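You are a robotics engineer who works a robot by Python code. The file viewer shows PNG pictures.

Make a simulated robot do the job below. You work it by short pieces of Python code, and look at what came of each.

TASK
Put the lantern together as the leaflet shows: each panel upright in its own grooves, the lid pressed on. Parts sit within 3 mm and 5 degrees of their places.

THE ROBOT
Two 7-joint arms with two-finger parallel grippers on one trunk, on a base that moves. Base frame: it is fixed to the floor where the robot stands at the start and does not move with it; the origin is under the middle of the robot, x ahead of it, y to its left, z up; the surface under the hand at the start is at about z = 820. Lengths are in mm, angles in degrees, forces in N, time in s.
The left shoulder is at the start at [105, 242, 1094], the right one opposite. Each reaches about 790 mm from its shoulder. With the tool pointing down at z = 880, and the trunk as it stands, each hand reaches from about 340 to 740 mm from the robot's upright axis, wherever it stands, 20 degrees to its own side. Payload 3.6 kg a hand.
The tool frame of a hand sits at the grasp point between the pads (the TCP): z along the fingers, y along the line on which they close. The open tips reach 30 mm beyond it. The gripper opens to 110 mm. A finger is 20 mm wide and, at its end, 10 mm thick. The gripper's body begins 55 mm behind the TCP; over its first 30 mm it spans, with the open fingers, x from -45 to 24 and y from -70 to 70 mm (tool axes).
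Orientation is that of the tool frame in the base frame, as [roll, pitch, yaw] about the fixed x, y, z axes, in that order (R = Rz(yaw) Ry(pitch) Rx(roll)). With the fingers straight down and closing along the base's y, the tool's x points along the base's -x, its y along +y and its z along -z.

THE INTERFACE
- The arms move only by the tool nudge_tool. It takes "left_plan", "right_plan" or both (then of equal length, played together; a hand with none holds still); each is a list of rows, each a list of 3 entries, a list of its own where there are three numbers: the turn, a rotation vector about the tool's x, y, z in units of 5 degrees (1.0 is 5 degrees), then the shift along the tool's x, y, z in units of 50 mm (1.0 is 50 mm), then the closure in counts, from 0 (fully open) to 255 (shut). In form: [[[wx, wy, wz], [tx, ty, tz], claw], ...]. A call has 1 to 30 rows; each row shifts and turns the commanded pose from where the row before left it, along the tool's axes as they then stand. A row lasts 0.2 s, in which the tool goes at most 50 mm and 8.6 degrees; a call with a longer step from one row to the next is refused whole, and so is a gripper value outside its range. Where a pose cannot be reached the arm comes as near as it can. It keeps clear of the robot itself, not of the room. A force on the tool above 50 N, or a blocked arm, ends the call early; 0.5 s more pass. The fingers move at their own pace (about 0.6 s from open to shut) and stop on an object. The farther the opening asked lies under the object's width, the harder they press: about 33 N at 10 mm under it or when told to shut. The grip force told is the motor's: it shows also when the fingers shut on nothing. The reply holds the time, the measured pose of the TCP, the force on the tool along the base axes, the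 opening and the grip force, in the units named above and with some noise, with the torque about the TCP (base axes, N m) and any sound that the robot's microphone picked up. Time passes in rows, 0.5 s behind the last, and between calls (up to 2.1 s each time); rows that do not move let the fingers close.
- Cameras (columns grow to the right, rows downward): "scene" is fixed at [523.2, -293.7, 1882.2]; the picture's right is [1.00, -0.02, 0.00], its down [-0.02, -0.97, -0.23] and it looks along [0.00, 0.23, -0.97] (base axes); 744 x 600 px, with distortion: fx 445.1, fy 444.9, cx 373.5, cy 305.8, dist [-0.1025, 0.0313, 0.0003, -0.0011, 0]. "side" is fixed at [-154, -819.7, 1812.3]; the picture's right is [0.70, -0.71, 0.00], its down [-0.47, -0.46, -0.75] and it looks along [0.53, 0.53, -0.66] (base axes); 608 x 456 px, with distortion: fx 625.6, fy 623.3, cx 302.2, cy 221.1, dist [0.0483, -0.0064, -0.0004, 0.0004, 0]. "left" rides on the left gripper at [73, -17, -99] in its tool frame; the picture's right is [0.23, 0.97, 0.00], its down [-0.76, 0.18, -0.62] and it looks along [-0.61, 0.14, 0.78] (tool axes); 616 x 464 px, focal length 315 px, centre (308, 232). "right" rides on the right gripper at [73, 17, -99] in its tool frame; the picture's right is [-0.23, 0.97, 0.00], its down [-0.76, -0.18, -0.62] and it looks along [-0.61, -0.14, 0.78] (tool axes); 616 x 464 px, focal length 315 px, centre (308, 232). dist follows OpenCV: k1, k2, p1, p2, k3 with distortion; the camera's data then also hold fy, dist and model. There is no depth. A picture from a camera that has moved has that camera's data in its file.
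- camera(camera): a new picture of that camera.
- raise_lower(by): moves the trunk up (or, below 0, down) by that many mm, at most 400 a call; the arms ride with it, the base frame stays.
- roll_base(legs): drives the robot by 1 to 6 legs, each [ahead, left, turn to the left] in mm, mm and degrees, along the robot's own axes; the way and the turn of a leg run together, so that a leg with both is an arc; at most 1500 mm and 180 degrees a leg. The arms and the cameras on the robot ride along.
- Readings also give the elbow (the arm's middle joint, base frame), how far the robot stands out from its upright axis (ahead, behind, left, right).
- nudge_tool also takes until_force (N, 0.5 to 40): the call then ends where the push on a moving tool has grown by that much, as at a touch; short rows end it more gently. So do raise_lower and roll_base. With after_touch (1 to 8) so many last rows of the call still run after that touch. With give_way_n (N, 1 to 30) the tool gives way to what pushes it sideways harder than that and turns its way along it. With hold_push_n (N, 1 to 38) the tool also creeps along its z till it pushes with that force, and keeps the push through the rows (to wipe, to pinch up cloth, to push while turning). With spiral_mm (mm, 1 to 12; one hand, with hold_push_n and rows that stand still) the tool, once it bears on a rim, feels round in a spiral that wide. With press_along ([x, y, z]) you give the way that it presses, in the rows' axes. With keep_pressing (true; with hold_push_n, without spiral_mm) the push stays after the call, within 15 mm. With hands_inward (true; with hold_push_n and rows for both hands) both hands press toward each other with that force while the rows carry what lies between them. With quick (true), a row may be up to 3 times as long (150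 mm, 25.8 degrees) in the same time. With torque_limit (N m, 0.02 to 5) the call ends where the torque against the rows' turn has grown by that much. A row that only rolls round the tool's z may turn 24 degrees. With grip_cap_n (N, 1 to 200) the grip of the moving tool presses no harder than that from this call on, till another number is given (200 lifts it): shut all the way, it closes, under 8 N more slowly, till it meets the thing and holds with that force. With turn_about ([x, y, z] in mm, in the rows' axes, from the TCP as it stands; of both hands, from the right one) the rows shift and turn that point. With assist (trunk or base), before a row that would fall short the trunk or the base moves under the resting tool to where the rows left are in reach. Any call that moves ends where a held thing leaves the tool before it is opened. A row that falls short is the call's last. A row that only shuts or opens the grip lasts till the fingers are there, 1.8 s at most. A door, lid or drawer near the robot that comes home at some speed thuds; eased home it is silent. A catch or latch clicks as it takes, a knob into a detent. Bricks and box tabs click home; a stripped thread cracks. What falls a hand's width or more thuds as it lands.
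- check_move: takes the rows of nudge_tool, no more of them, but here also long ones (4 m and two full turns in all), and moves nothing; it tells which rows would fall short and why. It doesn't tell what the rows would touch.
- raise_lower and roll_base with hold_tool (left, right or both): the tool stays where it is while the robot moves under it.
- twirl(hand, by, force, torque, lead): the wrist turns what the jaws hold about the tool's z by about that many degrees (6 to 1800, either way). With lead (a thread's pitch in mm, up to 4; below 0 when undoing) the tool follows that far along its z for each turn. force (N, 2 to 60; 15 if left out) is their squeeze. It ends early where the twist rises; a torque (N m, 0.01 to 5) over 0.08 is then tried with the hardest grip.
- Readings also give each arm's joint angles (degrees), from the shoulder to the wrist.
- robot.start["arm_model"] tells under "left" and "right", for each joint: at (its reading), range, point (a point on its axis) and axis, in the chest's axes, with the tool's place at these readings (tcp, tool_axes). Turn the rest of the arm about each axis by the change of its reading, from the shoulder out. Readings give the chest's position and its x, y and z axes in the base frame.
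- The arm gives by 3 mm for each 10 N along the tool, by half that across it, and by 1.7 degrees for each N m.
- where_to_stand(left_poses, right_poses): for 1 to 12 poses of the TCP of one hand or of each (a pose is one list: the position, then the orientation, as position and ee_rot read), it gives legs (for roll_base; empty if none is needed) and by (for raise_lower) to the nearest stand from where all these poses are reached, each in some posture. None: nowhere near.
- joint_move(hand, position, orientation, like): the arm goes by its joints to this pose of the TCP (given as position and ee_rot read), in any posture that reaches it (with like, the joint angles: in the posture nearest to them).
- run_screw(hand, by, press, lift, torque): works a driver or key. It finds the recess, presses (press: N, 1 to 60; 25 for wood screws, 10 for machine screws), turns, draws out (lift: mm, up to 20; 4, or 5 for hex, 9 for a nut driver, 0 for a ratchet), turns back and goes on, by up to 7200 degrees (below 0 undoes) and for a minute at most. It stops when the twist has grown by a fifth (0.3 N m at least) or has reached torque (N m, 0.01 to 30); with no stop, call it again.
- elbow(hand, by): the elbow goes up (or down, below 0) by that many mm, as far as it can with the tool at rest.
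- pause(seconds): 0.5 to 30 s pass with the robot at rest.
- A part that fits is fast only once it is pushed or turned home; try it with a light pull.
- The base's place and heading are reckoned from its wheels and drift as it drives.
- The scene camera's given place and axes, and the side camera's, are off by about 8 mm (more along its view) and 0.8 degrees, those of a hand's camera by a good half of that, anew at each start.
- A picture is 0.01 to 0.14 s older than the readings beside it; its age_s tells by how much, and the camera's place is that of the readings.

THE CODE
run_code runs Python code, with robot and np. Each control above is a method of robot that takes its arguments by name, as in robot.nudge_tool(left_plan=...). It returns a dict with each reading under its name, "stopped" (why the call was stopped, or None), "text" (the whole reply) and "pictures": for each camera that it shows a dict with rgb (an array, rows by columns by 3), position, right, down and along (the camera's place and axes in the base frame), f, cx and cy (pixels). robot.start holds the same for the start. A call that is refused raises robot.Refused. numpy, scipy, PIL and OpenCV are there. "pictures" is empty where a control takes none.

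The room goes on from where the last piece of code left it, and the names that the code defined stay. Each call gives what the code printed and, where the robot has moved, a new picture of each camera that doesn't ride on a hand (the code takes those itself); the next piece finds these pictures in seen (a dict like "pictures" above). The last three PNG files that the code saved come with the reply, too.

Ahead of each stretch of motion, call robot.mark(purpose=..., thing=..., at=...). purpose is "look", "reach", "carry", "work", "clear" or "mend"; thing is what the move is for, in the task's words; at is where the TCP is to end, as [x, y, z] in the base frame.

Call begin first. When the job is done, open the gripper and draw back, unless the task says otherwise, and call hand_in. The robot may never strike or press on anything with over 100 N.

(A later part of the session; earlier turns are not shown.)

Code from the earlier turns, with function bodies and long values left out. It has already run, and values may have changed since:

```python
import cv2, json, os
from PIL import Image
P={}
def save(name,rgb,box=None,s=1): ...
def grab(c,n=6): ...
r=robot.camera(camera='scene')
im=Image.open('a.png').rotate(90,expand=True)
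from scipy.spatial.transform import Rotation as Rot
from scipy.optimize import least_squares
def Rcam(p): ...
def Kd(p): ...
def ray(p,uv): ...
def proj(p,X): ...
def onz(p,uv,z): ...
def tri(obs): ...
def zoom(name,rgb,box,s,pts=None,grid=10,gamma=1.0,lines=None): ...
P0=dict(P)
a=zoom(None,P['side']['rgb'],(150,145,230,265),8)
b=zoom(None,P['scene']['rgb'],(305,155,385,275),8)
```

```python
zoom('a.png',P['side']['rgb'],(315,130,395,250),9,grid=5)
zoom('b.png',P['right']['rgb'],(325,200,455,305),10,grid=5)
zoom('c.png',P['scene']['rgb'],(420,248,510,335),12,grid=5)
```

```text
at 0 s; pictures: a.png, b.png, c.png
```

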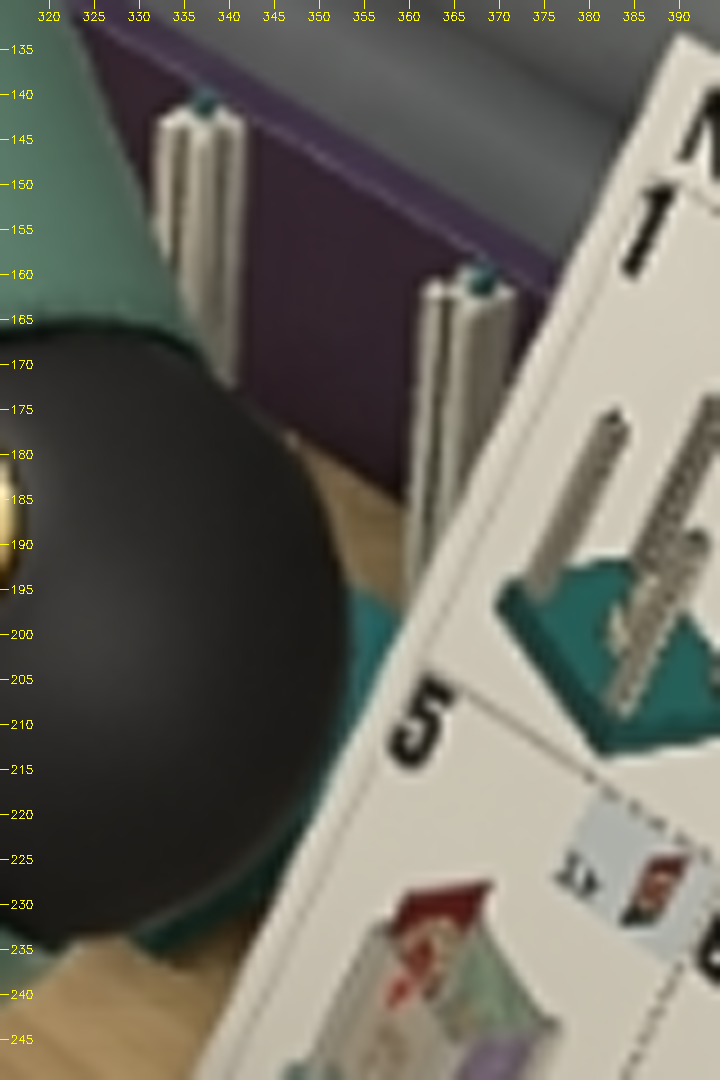

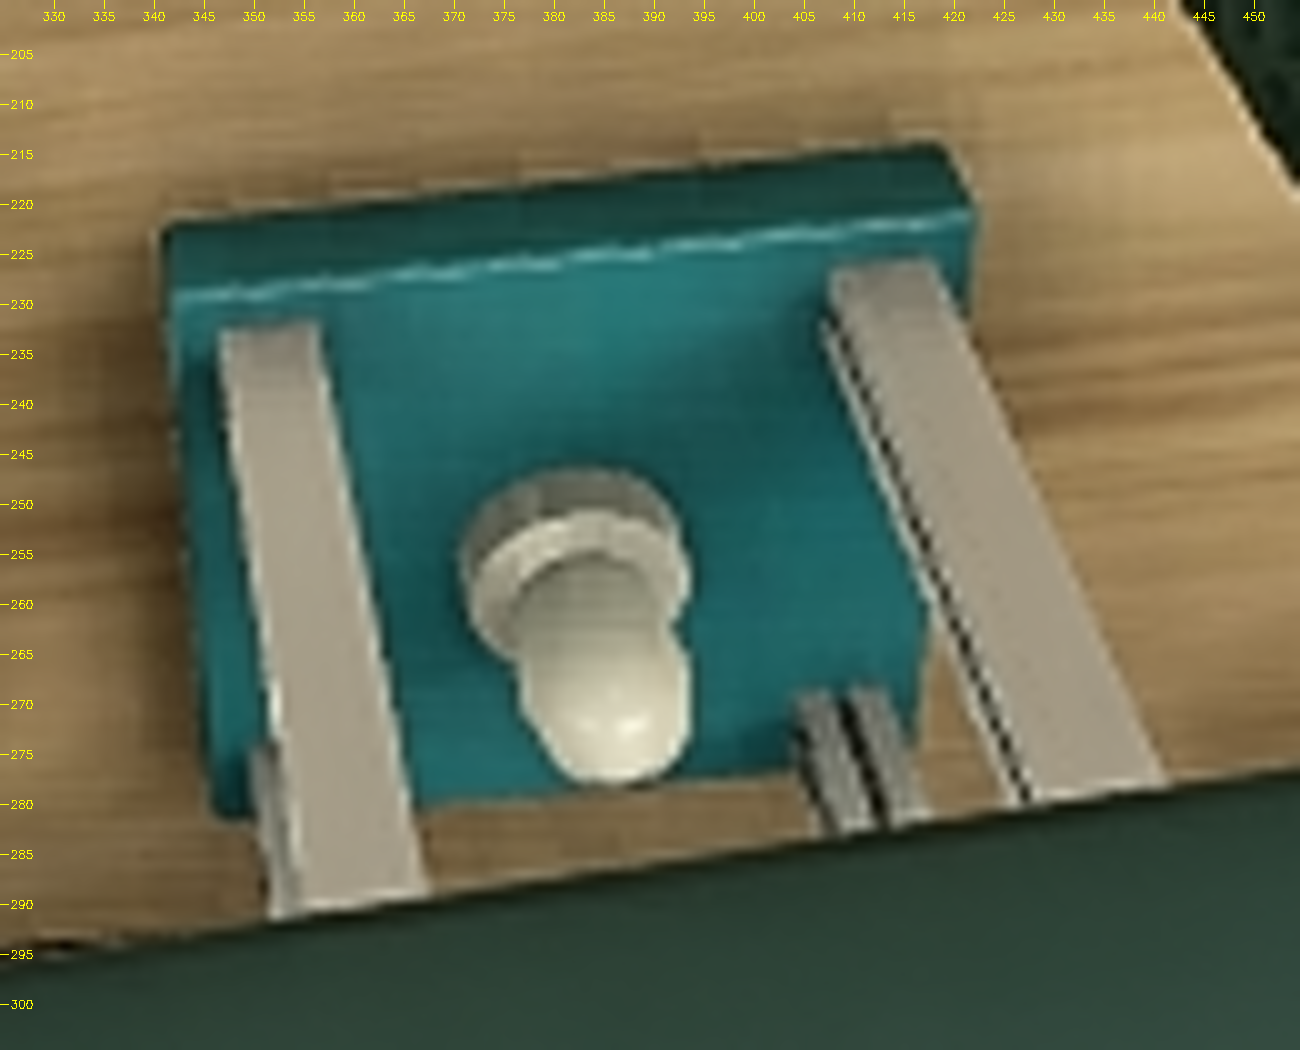

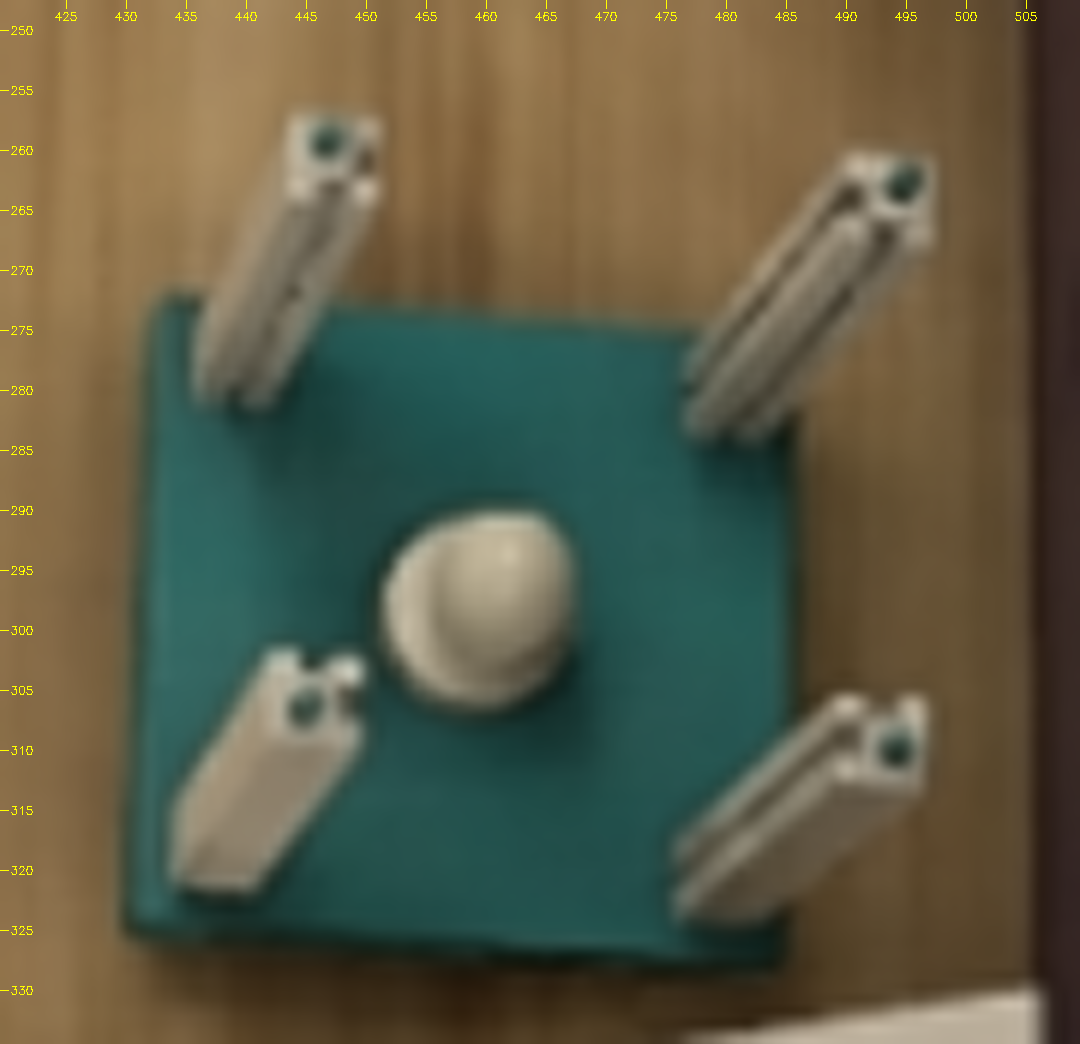

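```python
V={'sc0':('scene',P0['scene']),'sd0':('side',P0['side']),'l0':('left',P0['left']),'r0':('right',P0['right'])}
OB={'sc0':dict(bearL=(324.2,473.5),bearR=(320.7,521.3),bfL=(304.8,405.8),bfR=(301.3,451.8),moonL=(327.6,207.8),moonR=(324.3,245.5),redL=(354,159),redR=(351,193),h1=(314.2,314.1),h2=(314.2,357),pFL=(446.8,259.3),pBL=(494.8,262.8),pBR=(494.2,310),pFR=(445,306.3),cFL=(432.5,272.2),cFR=(430,324.3),cBR=(485,327)),
'sd0':dict(bearL=(376.7,334.7),bearR=(416.5,368),bfL=(304.5,305.5),bfR=(339,335.5),moonL=(177.6,189.3),moonR=(200.5,208.5),redL=(166.2,155.3),redR=(186.8,172.3),h2=(264.4,316.6),pBL=(337.4,141),pBR=(368,160.6)),
'r0':dict(bearL=(14,175.5),bfL=(103,108.8),bfR=(13.2,122.7),moonR=(500,58.5),h1=(330.9,27.4),h2=(244.5,51.9),cFL=(422,220.7),cFR=(341.7,229.3),cBR=(346,281.5)),
'l0':dict(moonL=(79.5,38),redR=(144.2,130),redL=(261,163.7),cFL=(68,210))}
CAMS=['scene','side','left','right']
COR={c:np.zeros(6) for c in CAMS}
def corr(p,c):
    R=Rcam(p); q=dict(p); q['position']=np.array(p['position'])+R@c[3:]
    R2=R@Rot.from_rotvec(np.radians(c[:3])).as_matrix()
    q['right'],q['down'],q['along']=R2.T; return q
def BA(V,OB,extra=None,sig=0.4,verbose=True):
    names=sorted({k for o in OB.values() for k in o if sum(k in o2 for o2 in OB.values())>1})
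    X0=np.array([tri([(V[v][1],OB[v][n]) for v in OB if n in OB[v]])[0] for n in names])
    def f(x):
        C=dict(zip(CAMS,x[:24].reshape(4,6))); X=dict(zip(names,x[24:].reshape(-1,3))); r=[]
        for v in OB:
            q=corr(V[v][1],C[V[v][0]]); ns=[n for n in OB[v] if n in X]
            r.append(((proj(q,[X[n] for n in ns])-np.array([OB[v][n] for n in ns]))/sig).ravel())
        for c in CAMS:
            k=1 if c in('scene','side') else .55
            r.append(C[c]/(k*np.array([.5,.5,.5,4.5,4.5,7])))
        if extra: r.append(np.array(extra(X)))
        return np.concatenate(r)
    s=least_squares(f,np.r_[np.zeros(24),X0.ravel()])
    C=dict(zip(CAMS,s.x[:24].reshape(4,6))); X=dict(zip(names,s.x[24:].reshape(-1,3)))
    sd=np.sqrt(np.diag(np.linalg.inv(s.jac.T@s.jac)))
    if verbose:
        print('cost',s.cost,len(s.fun)-len(s.x))
        for i,c in enumerate(CAMS): print(c,C[c].round(2),sd[6*i:6*i+6].round(2))
        for i,n in enumerate(names): print(n,X[n].round(1),sd[24+3*i:27+3*i].round(1))
    return C,X
def ex(X):
    z=[X[n][2] for n in ['bearL','bearR','bfL','bfR','moonL','moonR','redL','redR']]
    return list((np.array(z)-np.mean(z))/.3)+[(X['h1'][2]-X['h2'][2])/.2,(X['pBL'][2]-X['pBR'][2])/.2,(X['cFL'][2]-X['cFR'][2])/.3,(X['cFL'][2]-X['cBR'][2])/.3]
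COR,X=BA(V,OB,ex)
for n in ['bear','bf','moon','red']:
    d=X[n+'L']-X[n+'R']; print(n,((X[n+'L']+X[n+'R'])/2).round(1),np.linalg.norm(d).round(1),np.degrees(np.arctan2(-d[0],d[1])).round(1))
sc=corr(P0['scene'],COR['scene'])
for n in ['pFL','pBL','pBR','pFR']: print(n,onz(sc,OB['sc0'][n],X['pBL'][2]).round(1))
print('table edge',[onz(sc,uv,820).round(0) for uv in [(268,148),(218,546),(503,160),(505,330)]])
print('leaflet',[tri([(sc,a),(corr(P0['side'],COR['side']),b)]) for a,b in [((506.5,330.5),(390,133.5)),((413,345),(334.5,255.5)),((503,576),(572.5,235.5))]])
```

```text
cost 10.622790811691347 45
scene [-0.08 -0.42  0.11  1.11  1.77 -2.39] [0.19 0.22 0.17 3.43 3.54 3.7 ]
side [ 0.03 -0.18  0.33 -2.55 -0.19 -0.13] [0.16 0.17 0.22 3.78 3.53 5.48]
left [ 0.   -0.11  0.   -0.06 -0.73 -2.18] [0.23 0.22 0.21 2.15 1.92 2.84]
right [-0.3   0.15 -0.1   0.63  0.63  2.67] [0.19 0.18 0.17 1.88 1.8  2.55]
bearL [ 416.3 -424.3  953.7] [2.6 2.7 3. ]
bearR [ 408.5 -515.2  953.8] [2.8 3.  3. ]
bfL [ 376.7 -289.6  953.8] [2.4 2.2 3. ]
bfR [ 369.2 -380.4  953.8] [2.5 2.5 3. ]
cBR [ 786.1 -114.9  840.3] [3.7 2.4 3.7]
cFL [668.3  26.5 840.3] [3.2 2.2 3.7]
cFR [ 656.2 -103.5  840.4] [3.1 2.2 3.7]
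h1 [376.3 -69.4 825.7] [2.5 1.9 3.7]
h2 [ 377.3 -173.7  825.7] [2.5 2.  3.7]
moonL [422.7 150.  953.8] [2.4 2.1 2.9]
moonR [415.3  59.8 953.9] [2.3 1.9 3. ]
pBL [785.7   2.7 975.7] [3.6 2.4 4. ]
pBR [ 775.3 -101.2  975.7] [3.5 2.3 4. ]
redL [483.2 274.5 953.8] [2.6 2.3 3. ]
redR [475.6 185.  953.9] [2.5 2.1 3. ]
bear [ 412.4 -469.8  953.8] 91.2 -4.9
bf [ 372.9 -335.   953.8] 91.1 -4.7
moon [419.  104.9 953.8] 90.5 -4.7
red [479.4 229.7 953.8] 89.8 -4.8
pFL [681.9  12.7 975.7]
pBL [785.7   2.8 975.7]
pBR [ 775.4 -101.4  975.7]
pFR [671.8 -91.  975.7]
table edge [array([243., 399., 820.]), array([ 158., -601.,  820.]), array([881., 346., 820.]), array([ 841., -119.,  820.])]
leaflet [(array([ 765.43978609, -162.29218908, 1081.25333795]), [1.067935828662825, 1.0679358286628327]), (array([ 614.89614379, -149.63274799,  817.74958312]), [0.45455924020399835, 0.4545592402039089]), (array([ 731.00464465, -583.46583128, 1080.83107666]), [0.3891626482626667, 0.3891626482626002])]
at 0 s; pictures: none, as the robot has not moved
```

```python
def Rtool(yaw,tilt=0):
    # yaw: heading of tool x (camera side) in base; tilt about tool y (deg)
    c,s=np.cos(np.radians(yaw)),np.sin(np.radians(yaw))
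    x=np.array([c,s,0]);z=np.array([0,0,-1.]);y=np.cross(z,x)
    return np.array([x,y,z]).T@Rot.from_rotvec([0,np.radians(tilt),0]).as_matrix()
def rpy(R): return Rot.from_matrix(R).as_euler('xyz',degrees=True)
def Rof(e): return Rot.from_euler('xyz',e,degrees=True).as_matrix()
def pose(p,R): return [float(v) for v in list(p)+list(rpy(R))]
def wts(**k):
    try:
        r=robot.where_to_stand(**k); return r['text']
    except robot.Refused as e: return 'REF '+str(e)
for nm,xy in [('front',(679,-40)),('back',(778,-49))]:
  for yaw in (85,-95):
    ps=[pose([*xy,z],Rtool(yaw)) for z in (965,1110)]
    print(nm,yaw,'R',wts(right_poses=ps)); print(nm,yaw,'L',wts(left_poses=ps))
# gripper shape from left cam
Rl=Rof(robot.start['left_ee_rot']); pl=np.array(robot.start['left_position'])
for uv in [(60,263),(537,336),(32,244),(186,147),(186,184),(405,228),(420,198)]:
    o,v=ray(P0['left'],uv); o=(o-pl)@Rl; v=v@Rl
    print(uv,[(o+v*(z-o[2])/v[2]).round(1) for z in (-55,-45,30)])
zoom('a.png',P0['side']['rgb'],(70,0,300,215),5)
zoom('b.png',P0['scene']['rgb'],(260,20,370,160),7)
zoom('c.png',P0['side']['rgb'],(0,300,260,456),5,gamma=.6)
```

```text
front 85 R legs: [[75.0, 0.0, 0.0], [0.0, 0.0, 30.0]]
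by: 100.0
front 85 L legs: [[75.0, 0.0, 0.0], [0.0, 0.0, -30.0]]
by: 100.0
front -95 R legs: [[75.0, 0.0, 0.0], [0.0, 0.0, 30.0]]
by: 100.0
front -95 L legs: [[75.0, 0.0, 0.0], [0.0, 0.0, -30.0]]
by: 100.0
back 85 R legs: [[75.0, 0.0, 0.0], [0.0, 0.0, 60.0]]
by: 100.0
back 85 L legs: [[75.0, 0.0, 0.0], [0.0, 0.0, -60.0]]
by: 100.0
back -95 R legs: [[75.0, 0.0, 0.0], [0.0, 0.0, 60.0]]
by: 100.0
back -95 L legs: [[75.0, 0.0, 0.0], [0.0, 0.0, -60.0]]
by: 100.0
(60, 263) [array([ 21.8, -53.4, -55. ]), array([  9.8, -61.9, -45. ]), array([ -79.8, -125.4,   30. ])]
(537, 336) [array([ 21.5,  51.2, -55. ]), array([  9.5,  66.9, -45. ]), array([-80.7, 184.8,  30. ])]
(32, 244) [array([ 25.8, -57.1, -55. ]), array([ 14.8, -66.5, -45. ]), array([ -67.8, -136.5,   30. ])]
(186, 147) [array([ 51.2, -29.8, -55. ]), array([ 46. , -32.8, -45. ]), array([  7.4, -55.3,  30. ])]
(186, 184) [array([ 44.9, -29.8, -55. ]), array([ 38.3, -32.8, -45. ]), array([-11.2, -55.5,  30. ])]
(405, 228) [array([ 44.6,   7.2, -55. ]), array([ 37.9,  12.7, -45. ]), array([-12.1,  54.3,  30. ])]
(420, 198) [array([ 50.9,   7. , -55. ]), array([ 45.6,  12.5, -45. ]), array([ 6.4, 53.7, 30. ])]
at 0 s; pictures: scene, side, a.png, b.png, c.png
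```

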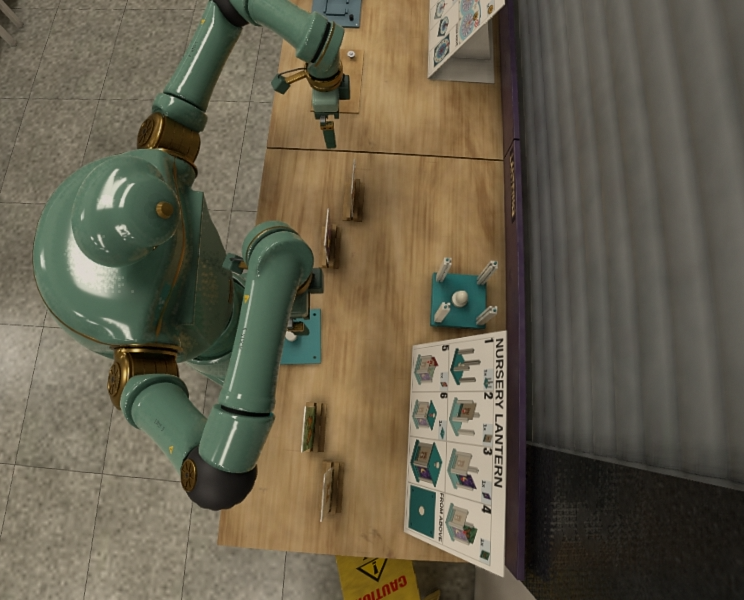

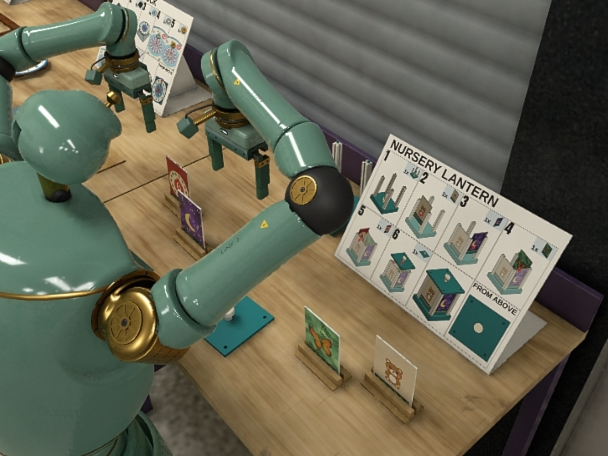

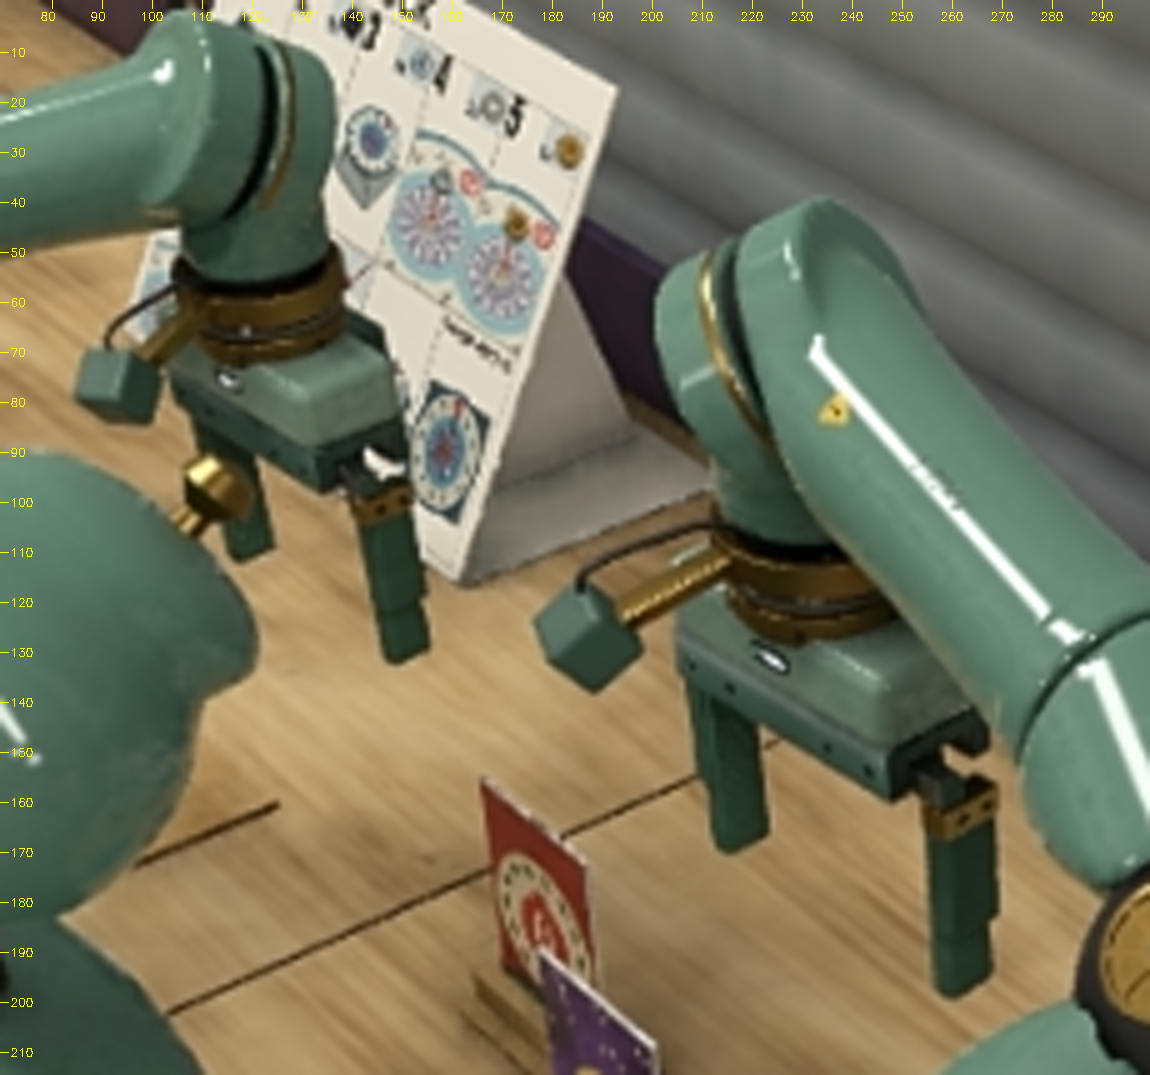

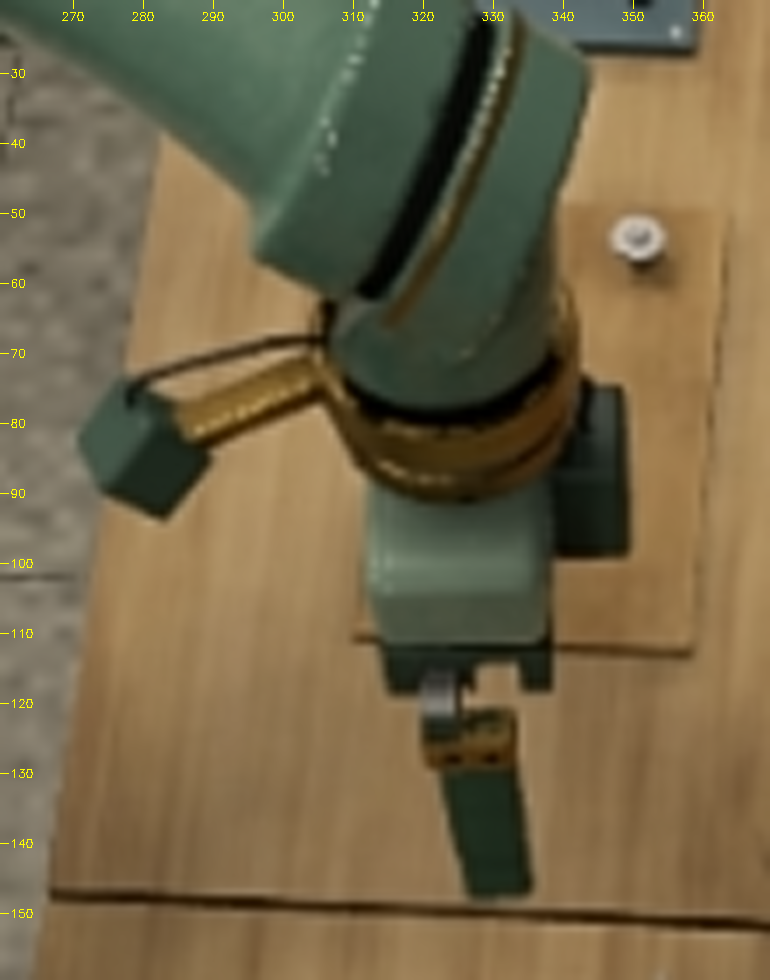

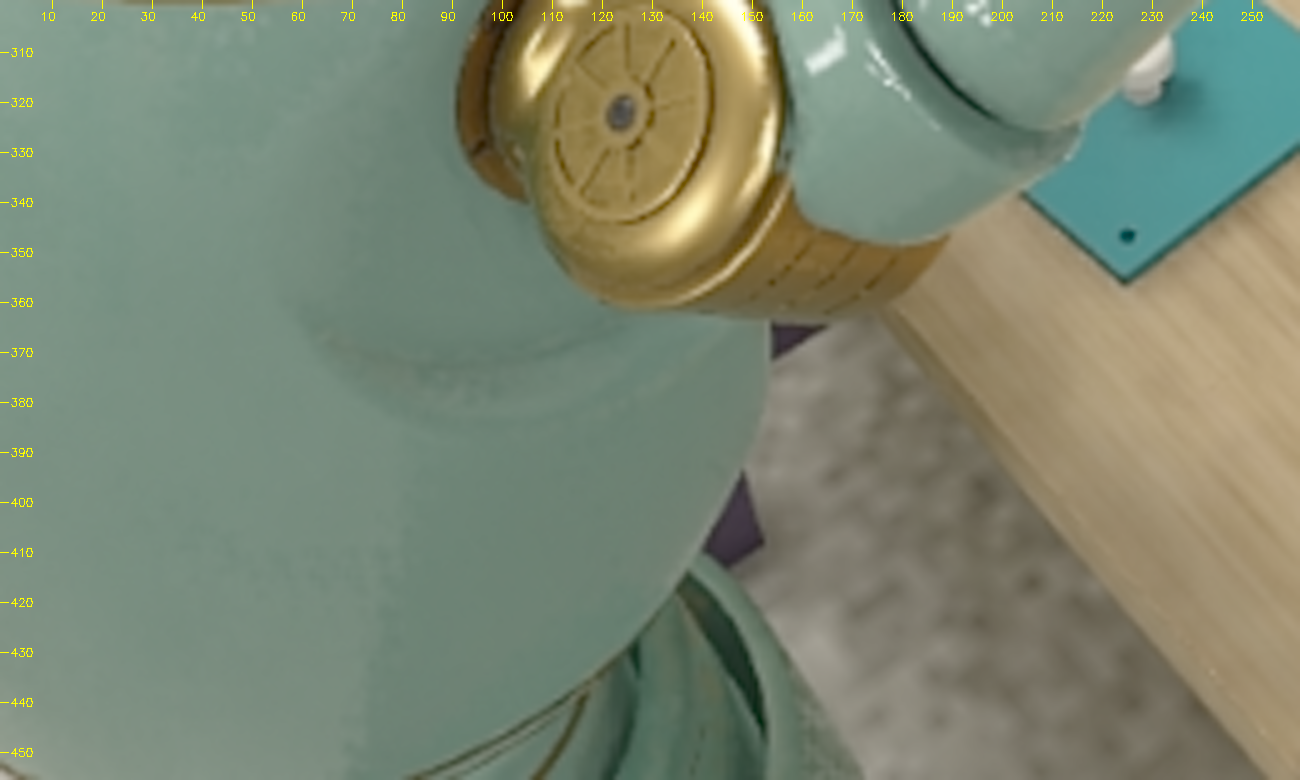

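```python
sd=corr(P0['side'],COR['side'])
print('leg foot',[onz(sd,uv,0).round(0) for uv in [(152,408),(145,413)]], 'base rim',[onz(sd,(172,452),z).round(0) for z in (100,200,300)],[onz(sd,(140,410),z).round(0) for z in (100,200,300)])
for x in (600,650,700,750,800,850,900,950):
    print(x,wts(right_poses=[pose([x,-242,1000],Rtool(180))]).replace('\n',' '),'|',wts(right_poses=[pose([x,-242,1000],Rtool(180))],left_poses=[pose([x,242,1000],Rtool(180))]).replace('\n',' '))
def rows_to(p0,R0,p1,R1,claw=0):
    return [[list(Rot.from_matrix(R0.T@R1).as_rotvec(degrees=True)/5),list(R0.T@(np.array(p1)-p0)/50),claw]]
pr=np.array(robot.start['right_position']);Rr=Rof(robot.start['right_ee_rot'])
for tgt,yaw in [((679,-40,1110),85),((679,-40,965),85),((778,-49,1110),85),((778,-49,965),85),((412,-470,945),85),((412,-470,945),-95)]:
    print(tgt,yaw,robot.check_move(right_plan=rows_to(pr,Rr,tgt,Rtool(yaw)))['text'])
zoom('a.png',P0['scene']['rgb'],(0,100,330,520),3,gamma=.7,grid=20)
```

```text
leg foot [array([305., 344.,   0.]), array([279., 345.,   0.])] base rim [array([236., 118., 100.]), array([213.,  63., 200.]), array([191.,   9., 300.])] [array([250., 301., 100.]), array([226., 236., 200.]), array([203., 170., 300.])]
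600 legs: [[0.0, 0.0, 15.0]] by: 0.0 | legs: [[75.0, 0.0, 0.0]] by: 100.0
650 legs: [[0.0, 0.0, 30.0]] by: 0.0 | legs: [[75.0, 0.0, 0.0]] by: 100.0
700 legs: [[75.0, 0.0, 0.0], [0.0, 0.0, 30.0]] by: 100.0 | legs: [[75.0, 0.0, 0.0]] by: 100.0
750 legs: [[75.0, -75.0, 0.0], [0.0, 0.0, 30.0]] by: 100.0 | legs: None by: None
800 legs: [[75.0, -150.0, 0.0], [0.0, 0.0, 60.0]] by: 100.0 | legs: None by: None
850 legs: [[75.0, -150.0, 0.0], [0.0, 0.0, 60.0]] by: 100.0 | legs: None by: None
900 legs: None by: None | legs: None by: None
950 legs: None by: None | legs: None by: None
(679, -40, 1110) 85 right hand would fall short: row 1 (row 1: the arm is stretched; short by 44.0 mm and 14.0 degrees; no clear posture reaches the last pose from here; it does with the base 100.0 mm ahead and 0.0 to the left; it does with the tool turned by [19.0, -23.0, 0.0] degrees about the base axes; with assist the robot looks for a place from which the rows are in reach)
(679, -40, 965) 85 right hand would fall short: row 1 (row 1: the arm is stretched; short by 11.0 mm and 3.0 degrees; the last pose is in reach with the trunk moved by -50.0 mm; with assist the robot looks for a place from which the rows are in reach)
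(778, -49, 1110) 85 right hand would fall short: row 1 (row 1: the arm is stretched; short by 142.0 mm and 35.0 degrees; no clear posture reaches the last pose from here; it does with the base 200.0 mm ahead and 0.0 to the left; with assist the robot looks for a place from which the rows are in reach)
(778, -49, 965) 85 right hand would fall short: row 1 (row 1: the arm is stretched; short by 123.0 mm and 27.0 degrees; no clear posture reaches the last pose from here; it does with the base 200.0 mm ahead and 0.0 to the left; with assist the robot looks for a place from which the rows are in reach)
(412, -470, 945) 85 every row is in reach
(412, -470, 945) -95 right hand would fall short: row 1 (row 1: joint 7 at its end (1 is at the shoulder); short by 313.0 mm and 64.0 degrees; another posture of the arm reaches the last pose; with assist the robot looks for a place from which the rows are in reach)
at 0 s; pictures: scene, side, a.png
```

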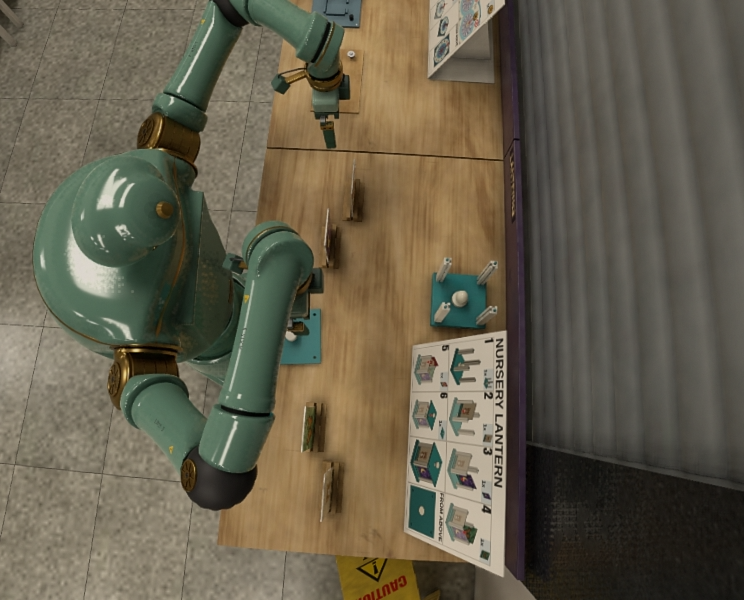

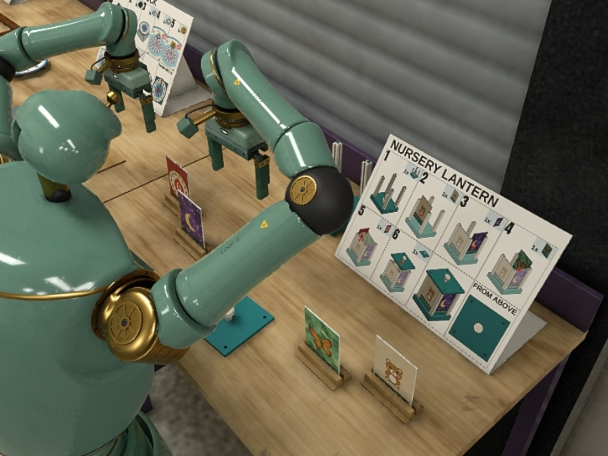

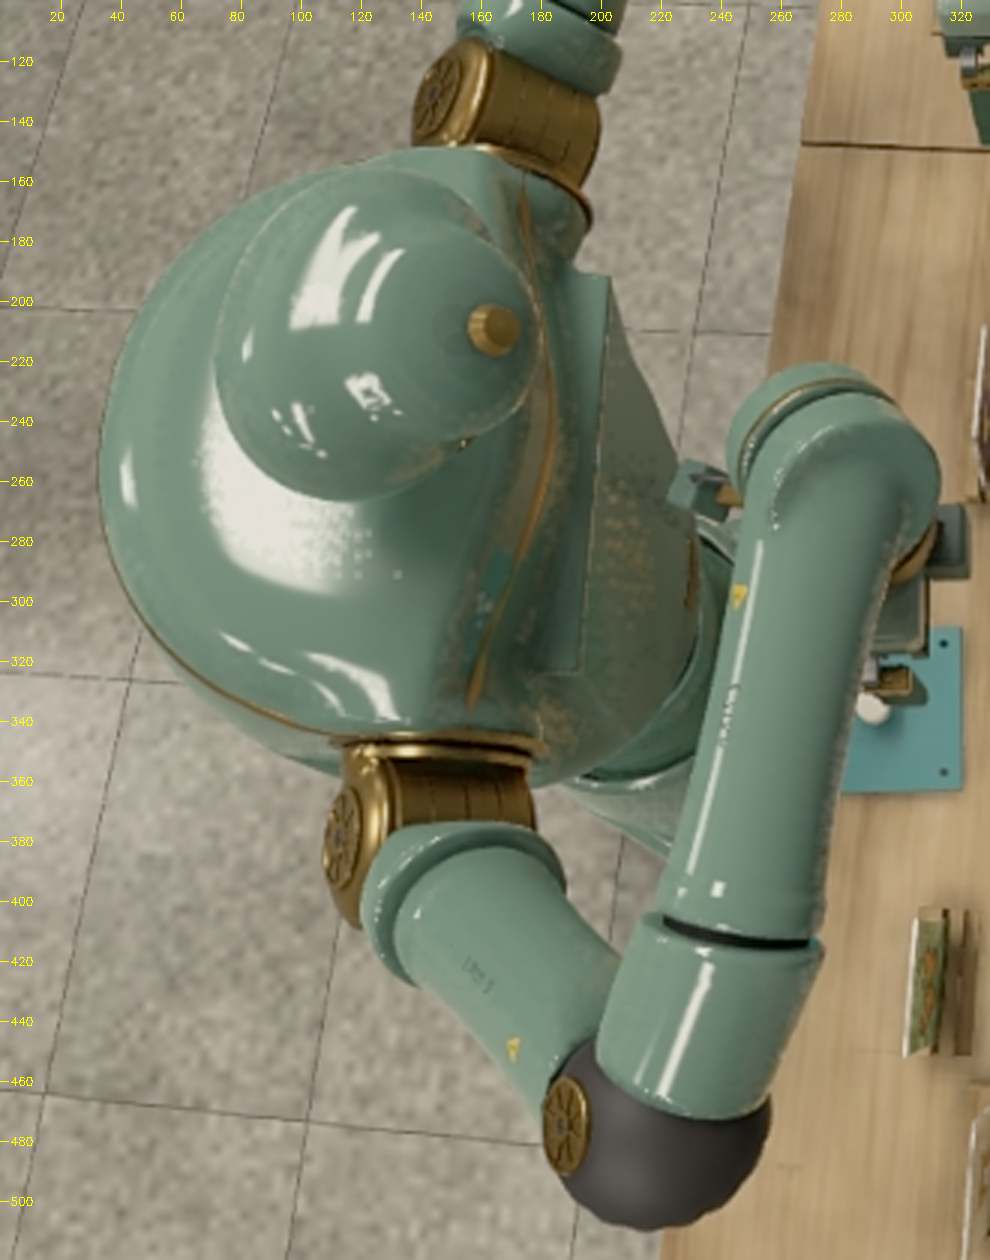

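```python
import re,time
t=time.time()
def cm(tgt,R):
    s=robot.check_move(right_plan=rows_to(pr,Rr,tgt,R))['text']
    if 'every row' in s: return 'ok'
    m=re.search(r'trunk moved by (-?[\d.]+)',s)
    if m: return 'T'+m.group(1)
    if 'another posture' in s: return 'post'
    return 'no'
for z in (800,900,1000,1100,1200,1300):
    print(z,[(x,cm((x,-242,z),Rtool(180))) for x in (500,560,600,630,660,690,720,750,780,820)],time.time()-t)
```

```text
800 [(500, 'ok'), (560, 'ok'), (600, 'ok'), (630, 'ok'), (660, 'post'), (690, 'post'), (720, 'T-150.0'), (750, 'T-100.0'), (780, 'T-200.0'), (820, 'T-150.0')] 3.1048359870910645
900 [(500, 'ok'), (560, 'ok'), (600, 'ok'), (630, 'ok'), (660, 'post'), (690, 'post'), (720, 'T-50.0'), (750, 'T-150.0'), (780, 'T-150.0'), (820, 'no')] 6.1618945598602295
1000 [(500, 'ok'), (560, 'ok'), (600, 'post'), (630, 'post'), (660, 'post'), (690, 'post'), (720, 'T-100.0'), (750, 'no'), (780, 'no'), (820, 'no')] 9.644050359725952
1100 [(500, 'ok'), (560, 'post'), (600, 'post'), (630, 'post'), (660, 'post'), (690, 'no'), (720, 'no'), (750, 'no'), (780, 'no'), (820, 'no')] 13.896134614944458
1200 [(500, 'post'), (560, 'post'), (600, 'post'), (630, 'post'), (660, 'no'), (690, 'T150.0'), (720, 'no'), (750, 'no'), (780, 'no'), (820, 'no')] 18.38649845123291
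1300 [(500, 'post'), (560, 'T150.0'), (600, 'T150.0'), (630, 'T150.0'), (660, 'T150.0'), (690, 'no'), (720, 'T150.0'), (750, 'T150.0'), (780, 'T300.0'), (820, 'T150.0')] 23.446608304977417
at 0 s; pictures: scene, side
```

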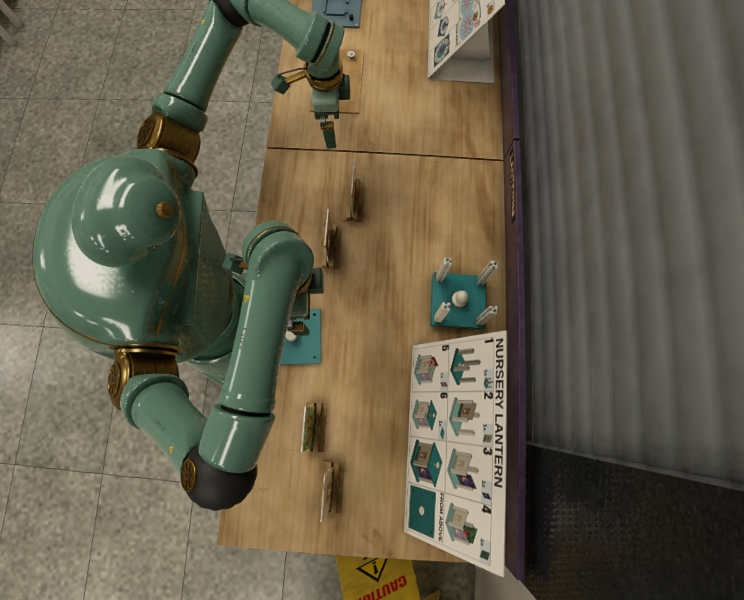

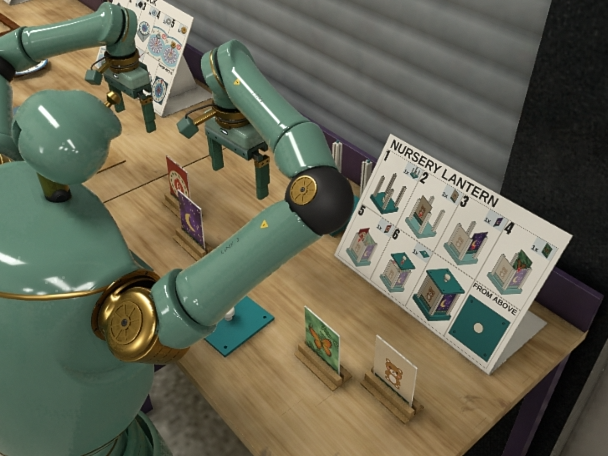

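```python
for tgt in [(600,-242,1000),(690,-242,1000),(720,-242,1000),(750,-242,1000),(690,-242,1100),(720,-242,1100),(660,-242,1200),(690,-242,1200),(720,-242,1200),(560,-242,1300),(600,-242,1300),(630,-242,1300),(660,-242,1300),(690,-242,1300),(750,-242,900),(780,-242,900),(820,-242,800)]:
    print(tgt,robot.check_move(right_plan=rows_to(pr,Rr,tgt,Rtool(180)))['text'].replace('with assist the robot looks for a place from which the rows are in reach','').replace('right hand would fall short: row 1',''))
```

```text
(600, -242, 1000)  (row 1: joint 7 at its end (1 is at the shoulder); short by 6.0 mm and 0.0 degrees; another posture of the arm reaches the last pose; )
(690, -242, 1000)  (row 1: joint 7 at its end (1 is at the shoulder); short by 120.0 mm and 0.0 degrees; another posture of the arm reaches the last pose; )
(720, -242, 1000)  (row 1: joint 7 at its end (1 is at the shoulder); short by 146.0 mm and 1.0 degrees; the last pose is in reach with the trunk moved by -100.0 mm; )
(750, -242, 1000)  (row 1: joint 7 at its end (1 is at the shoulder); short by 188.0 mm and 1.0 degrees; no clear posture reaches the last pose from here; it does with the base 100.0 mm ahead and 0.0 to the left; it does with the tool turned by [0.0, -30.0, 0.0] degrees about the base axes; )
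(690, -242, 1100)  (row 1: joint 7 at its end (1 is at the shoulder); short by 161.0 mm and 1.0 degrees; no clear posture reaches the last pose from here; it does with the base 100.0 mm ahead and 0.0 to the left; it does with the tool turned by [21.0, -21.0, 0.0] degrees about the base axes; )
(720, -242, 1100)  (row 1: joint 7 at its end (1 is at the shoulder); short by 190.0 mm and 1.0 degrees; no clear posture reaches the last pose from here; it does with the base 100.0 mm ahead and 0.0 to the left; it does with the tool turned by [0.0, -30.0, 0.0] degrees about the base axes; )
(660, -242, 1200)  (row 1: joint 7 at its end (1 is at the shoulder); short by 174.0 mm and 1.0 degrees; no clear posture reaches the last pose from here; it does with the base 100.0 mm ahead and 0.0 to the left; it does with the tool turned by [0.0, -30.0, 0.0] degrees about the base axes; )
(690, -242, 1200)  (row 1: joint 7 at its end (1 is at the shoulder); short by 197.0 mm and 1.0 degrees; no clear posture reaches the last pose from here; it does with the base 100.0 mm ahead and 0.0 to the left and the trunk moved by 150.0; it does with the tool turned by [0.0, -30.0, 0.0] degrees about the base axes; )
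(720, -242, 1200)  (row 1: joint 7 at its end (1 is at the shoulder); short by 220.0 mm and 1.0 degrees; no clear posture reaches the last pose from here; it does with the base 200.0 mm ahead and 0.0 to the left; )
(560, -242, 1300)  (row 1: joint 7 at its end (1 is at the shoulder); short by 153.0 mm and 1.0 degrees; the last pose is in reach with the trunk moved by 150.0 mm; )
(600, -242, 1300)  (row 1: joint 7 at its end (1 is at the shoulder); short by 181.0 mm and 0.0 degrees; the last pose is in reach with the trunk moved by 150.0 mm; )
(630, -242, 1300)  (row 1: joint 7 at its end (1 is at the shoulder); short by 201.0 mm and 0.0 degrees; no clear posture reaches the last pose from here; it does with the base 100.0 mm ahead and 0.0 to the left and the trunk moved by 150.0; )
(660, -242, 1300)  (row 1: joint 7 at its end (1 is at the shoulder); short by 224.0 mm and 0.0 degrees; no clear posture reaches the last pose from here; it does with the base 100.0 mm ahead and 0.0 to the left and the trunk moved by 150.0; )
(690, -242, 1300)  (row 1: joint 7 at its end (1 is at the shoulder); short by 246.0 mm and 0.0 degrees; no clear posture reaches the last pose from here; it does with the base 200.0 mm ahead and 0.0 to the left; )
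(750, -242, 900)  (row 1: joint 7 at its end (1 is at the shoulder); short by 165.0 mm and 0.0 degrees; the last pose is in reach with the trunk moved by -150.0 mm; )
(780, -242, 900)  (row 1: joint 7 at its end (1 is at the shoulder); short by 201.0 mm and 0.0 degrees; no clear posture reaches the last pose from here; it does with the base 100.0 mm ahead and 0.0 to the left and the trunk moved by -150.0; )
(820, -242, 800)  (row 1: joint 7 at its end (1 is at the shoulder); short by 240.0 mm and 0.0 degrees; no clear posture reaches the last pose from here; it does with the base 100.0 mm ahead and 0.0 to the left and the trunk moved by -150.0; )
at 0 s; pictures: scene, side
```

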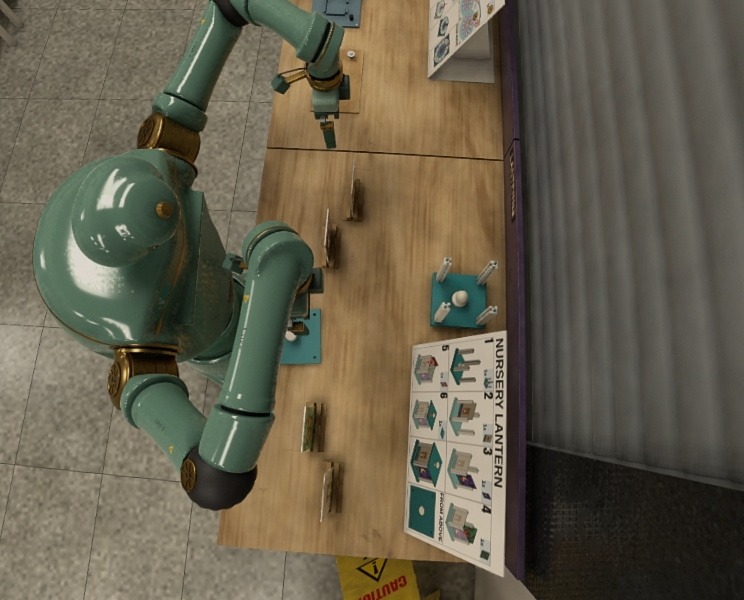

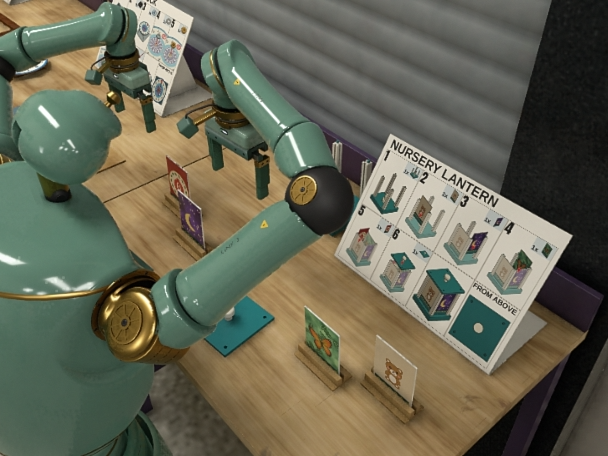

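```python
def rect(p,o,ex_,ey_,w,h,s=3):
    u,v=np.meshgrid(np.arange(int(w*s))/s,np.arange(int(h*s))/s)
    Xw=np.array(o)+u[...,None]*np.array(ex_)+v[...,None]*np.array(ey_)
    uv=proj(p,Xw.reshape(-1,3)).reshape(*u.shape,2).astype(np.float32)
    return np.clip(cv2.remap(np.asarray(p['rgb'],np.float32),uv[...,0],uv[...,1],cv2.INTER_CUBIC),0,255).astype(np.uint8)
rr=corr(P0['right'],COR['right']); ll=corr(P0['left'],COR['left'])
rowsim=[]
for cam,sgn in [(sd,1),(sc,-1)]:
    ims=[]
    for n in ['bear','bf','moon','red']:
        L,R_=X[n+'L'],X[n+'R']; e=(R_-L)/np.linalg.norm(R_-L)
        ims.append(rect(cam,L-5*e,e,[0,0,-1],101,130))
    rowsim.append(np.hstack(ims))
Image.fromarray(np.vstack(rowsim)).save('a.png')
# leaflet rectified from side cam
src=np.float32([(390,133.5),(572.5,235.5),(489.5,375),(334.5,255.5)]); W,H=1680,1200
M=cv2.getPerspectiveTransform(src,np.float32([(0,0),(W,0),(W,H),(0,H)]))
Image.fromarray(np.clip(cv2.warpPerspective(P0['side']['rgb'],M,(W,H),flags=cv2.INTER_CUBIC),0,255).astype(np.uint8)).save('b.png')
```

```text
at 0 s; pictures: a.png, b.png
```

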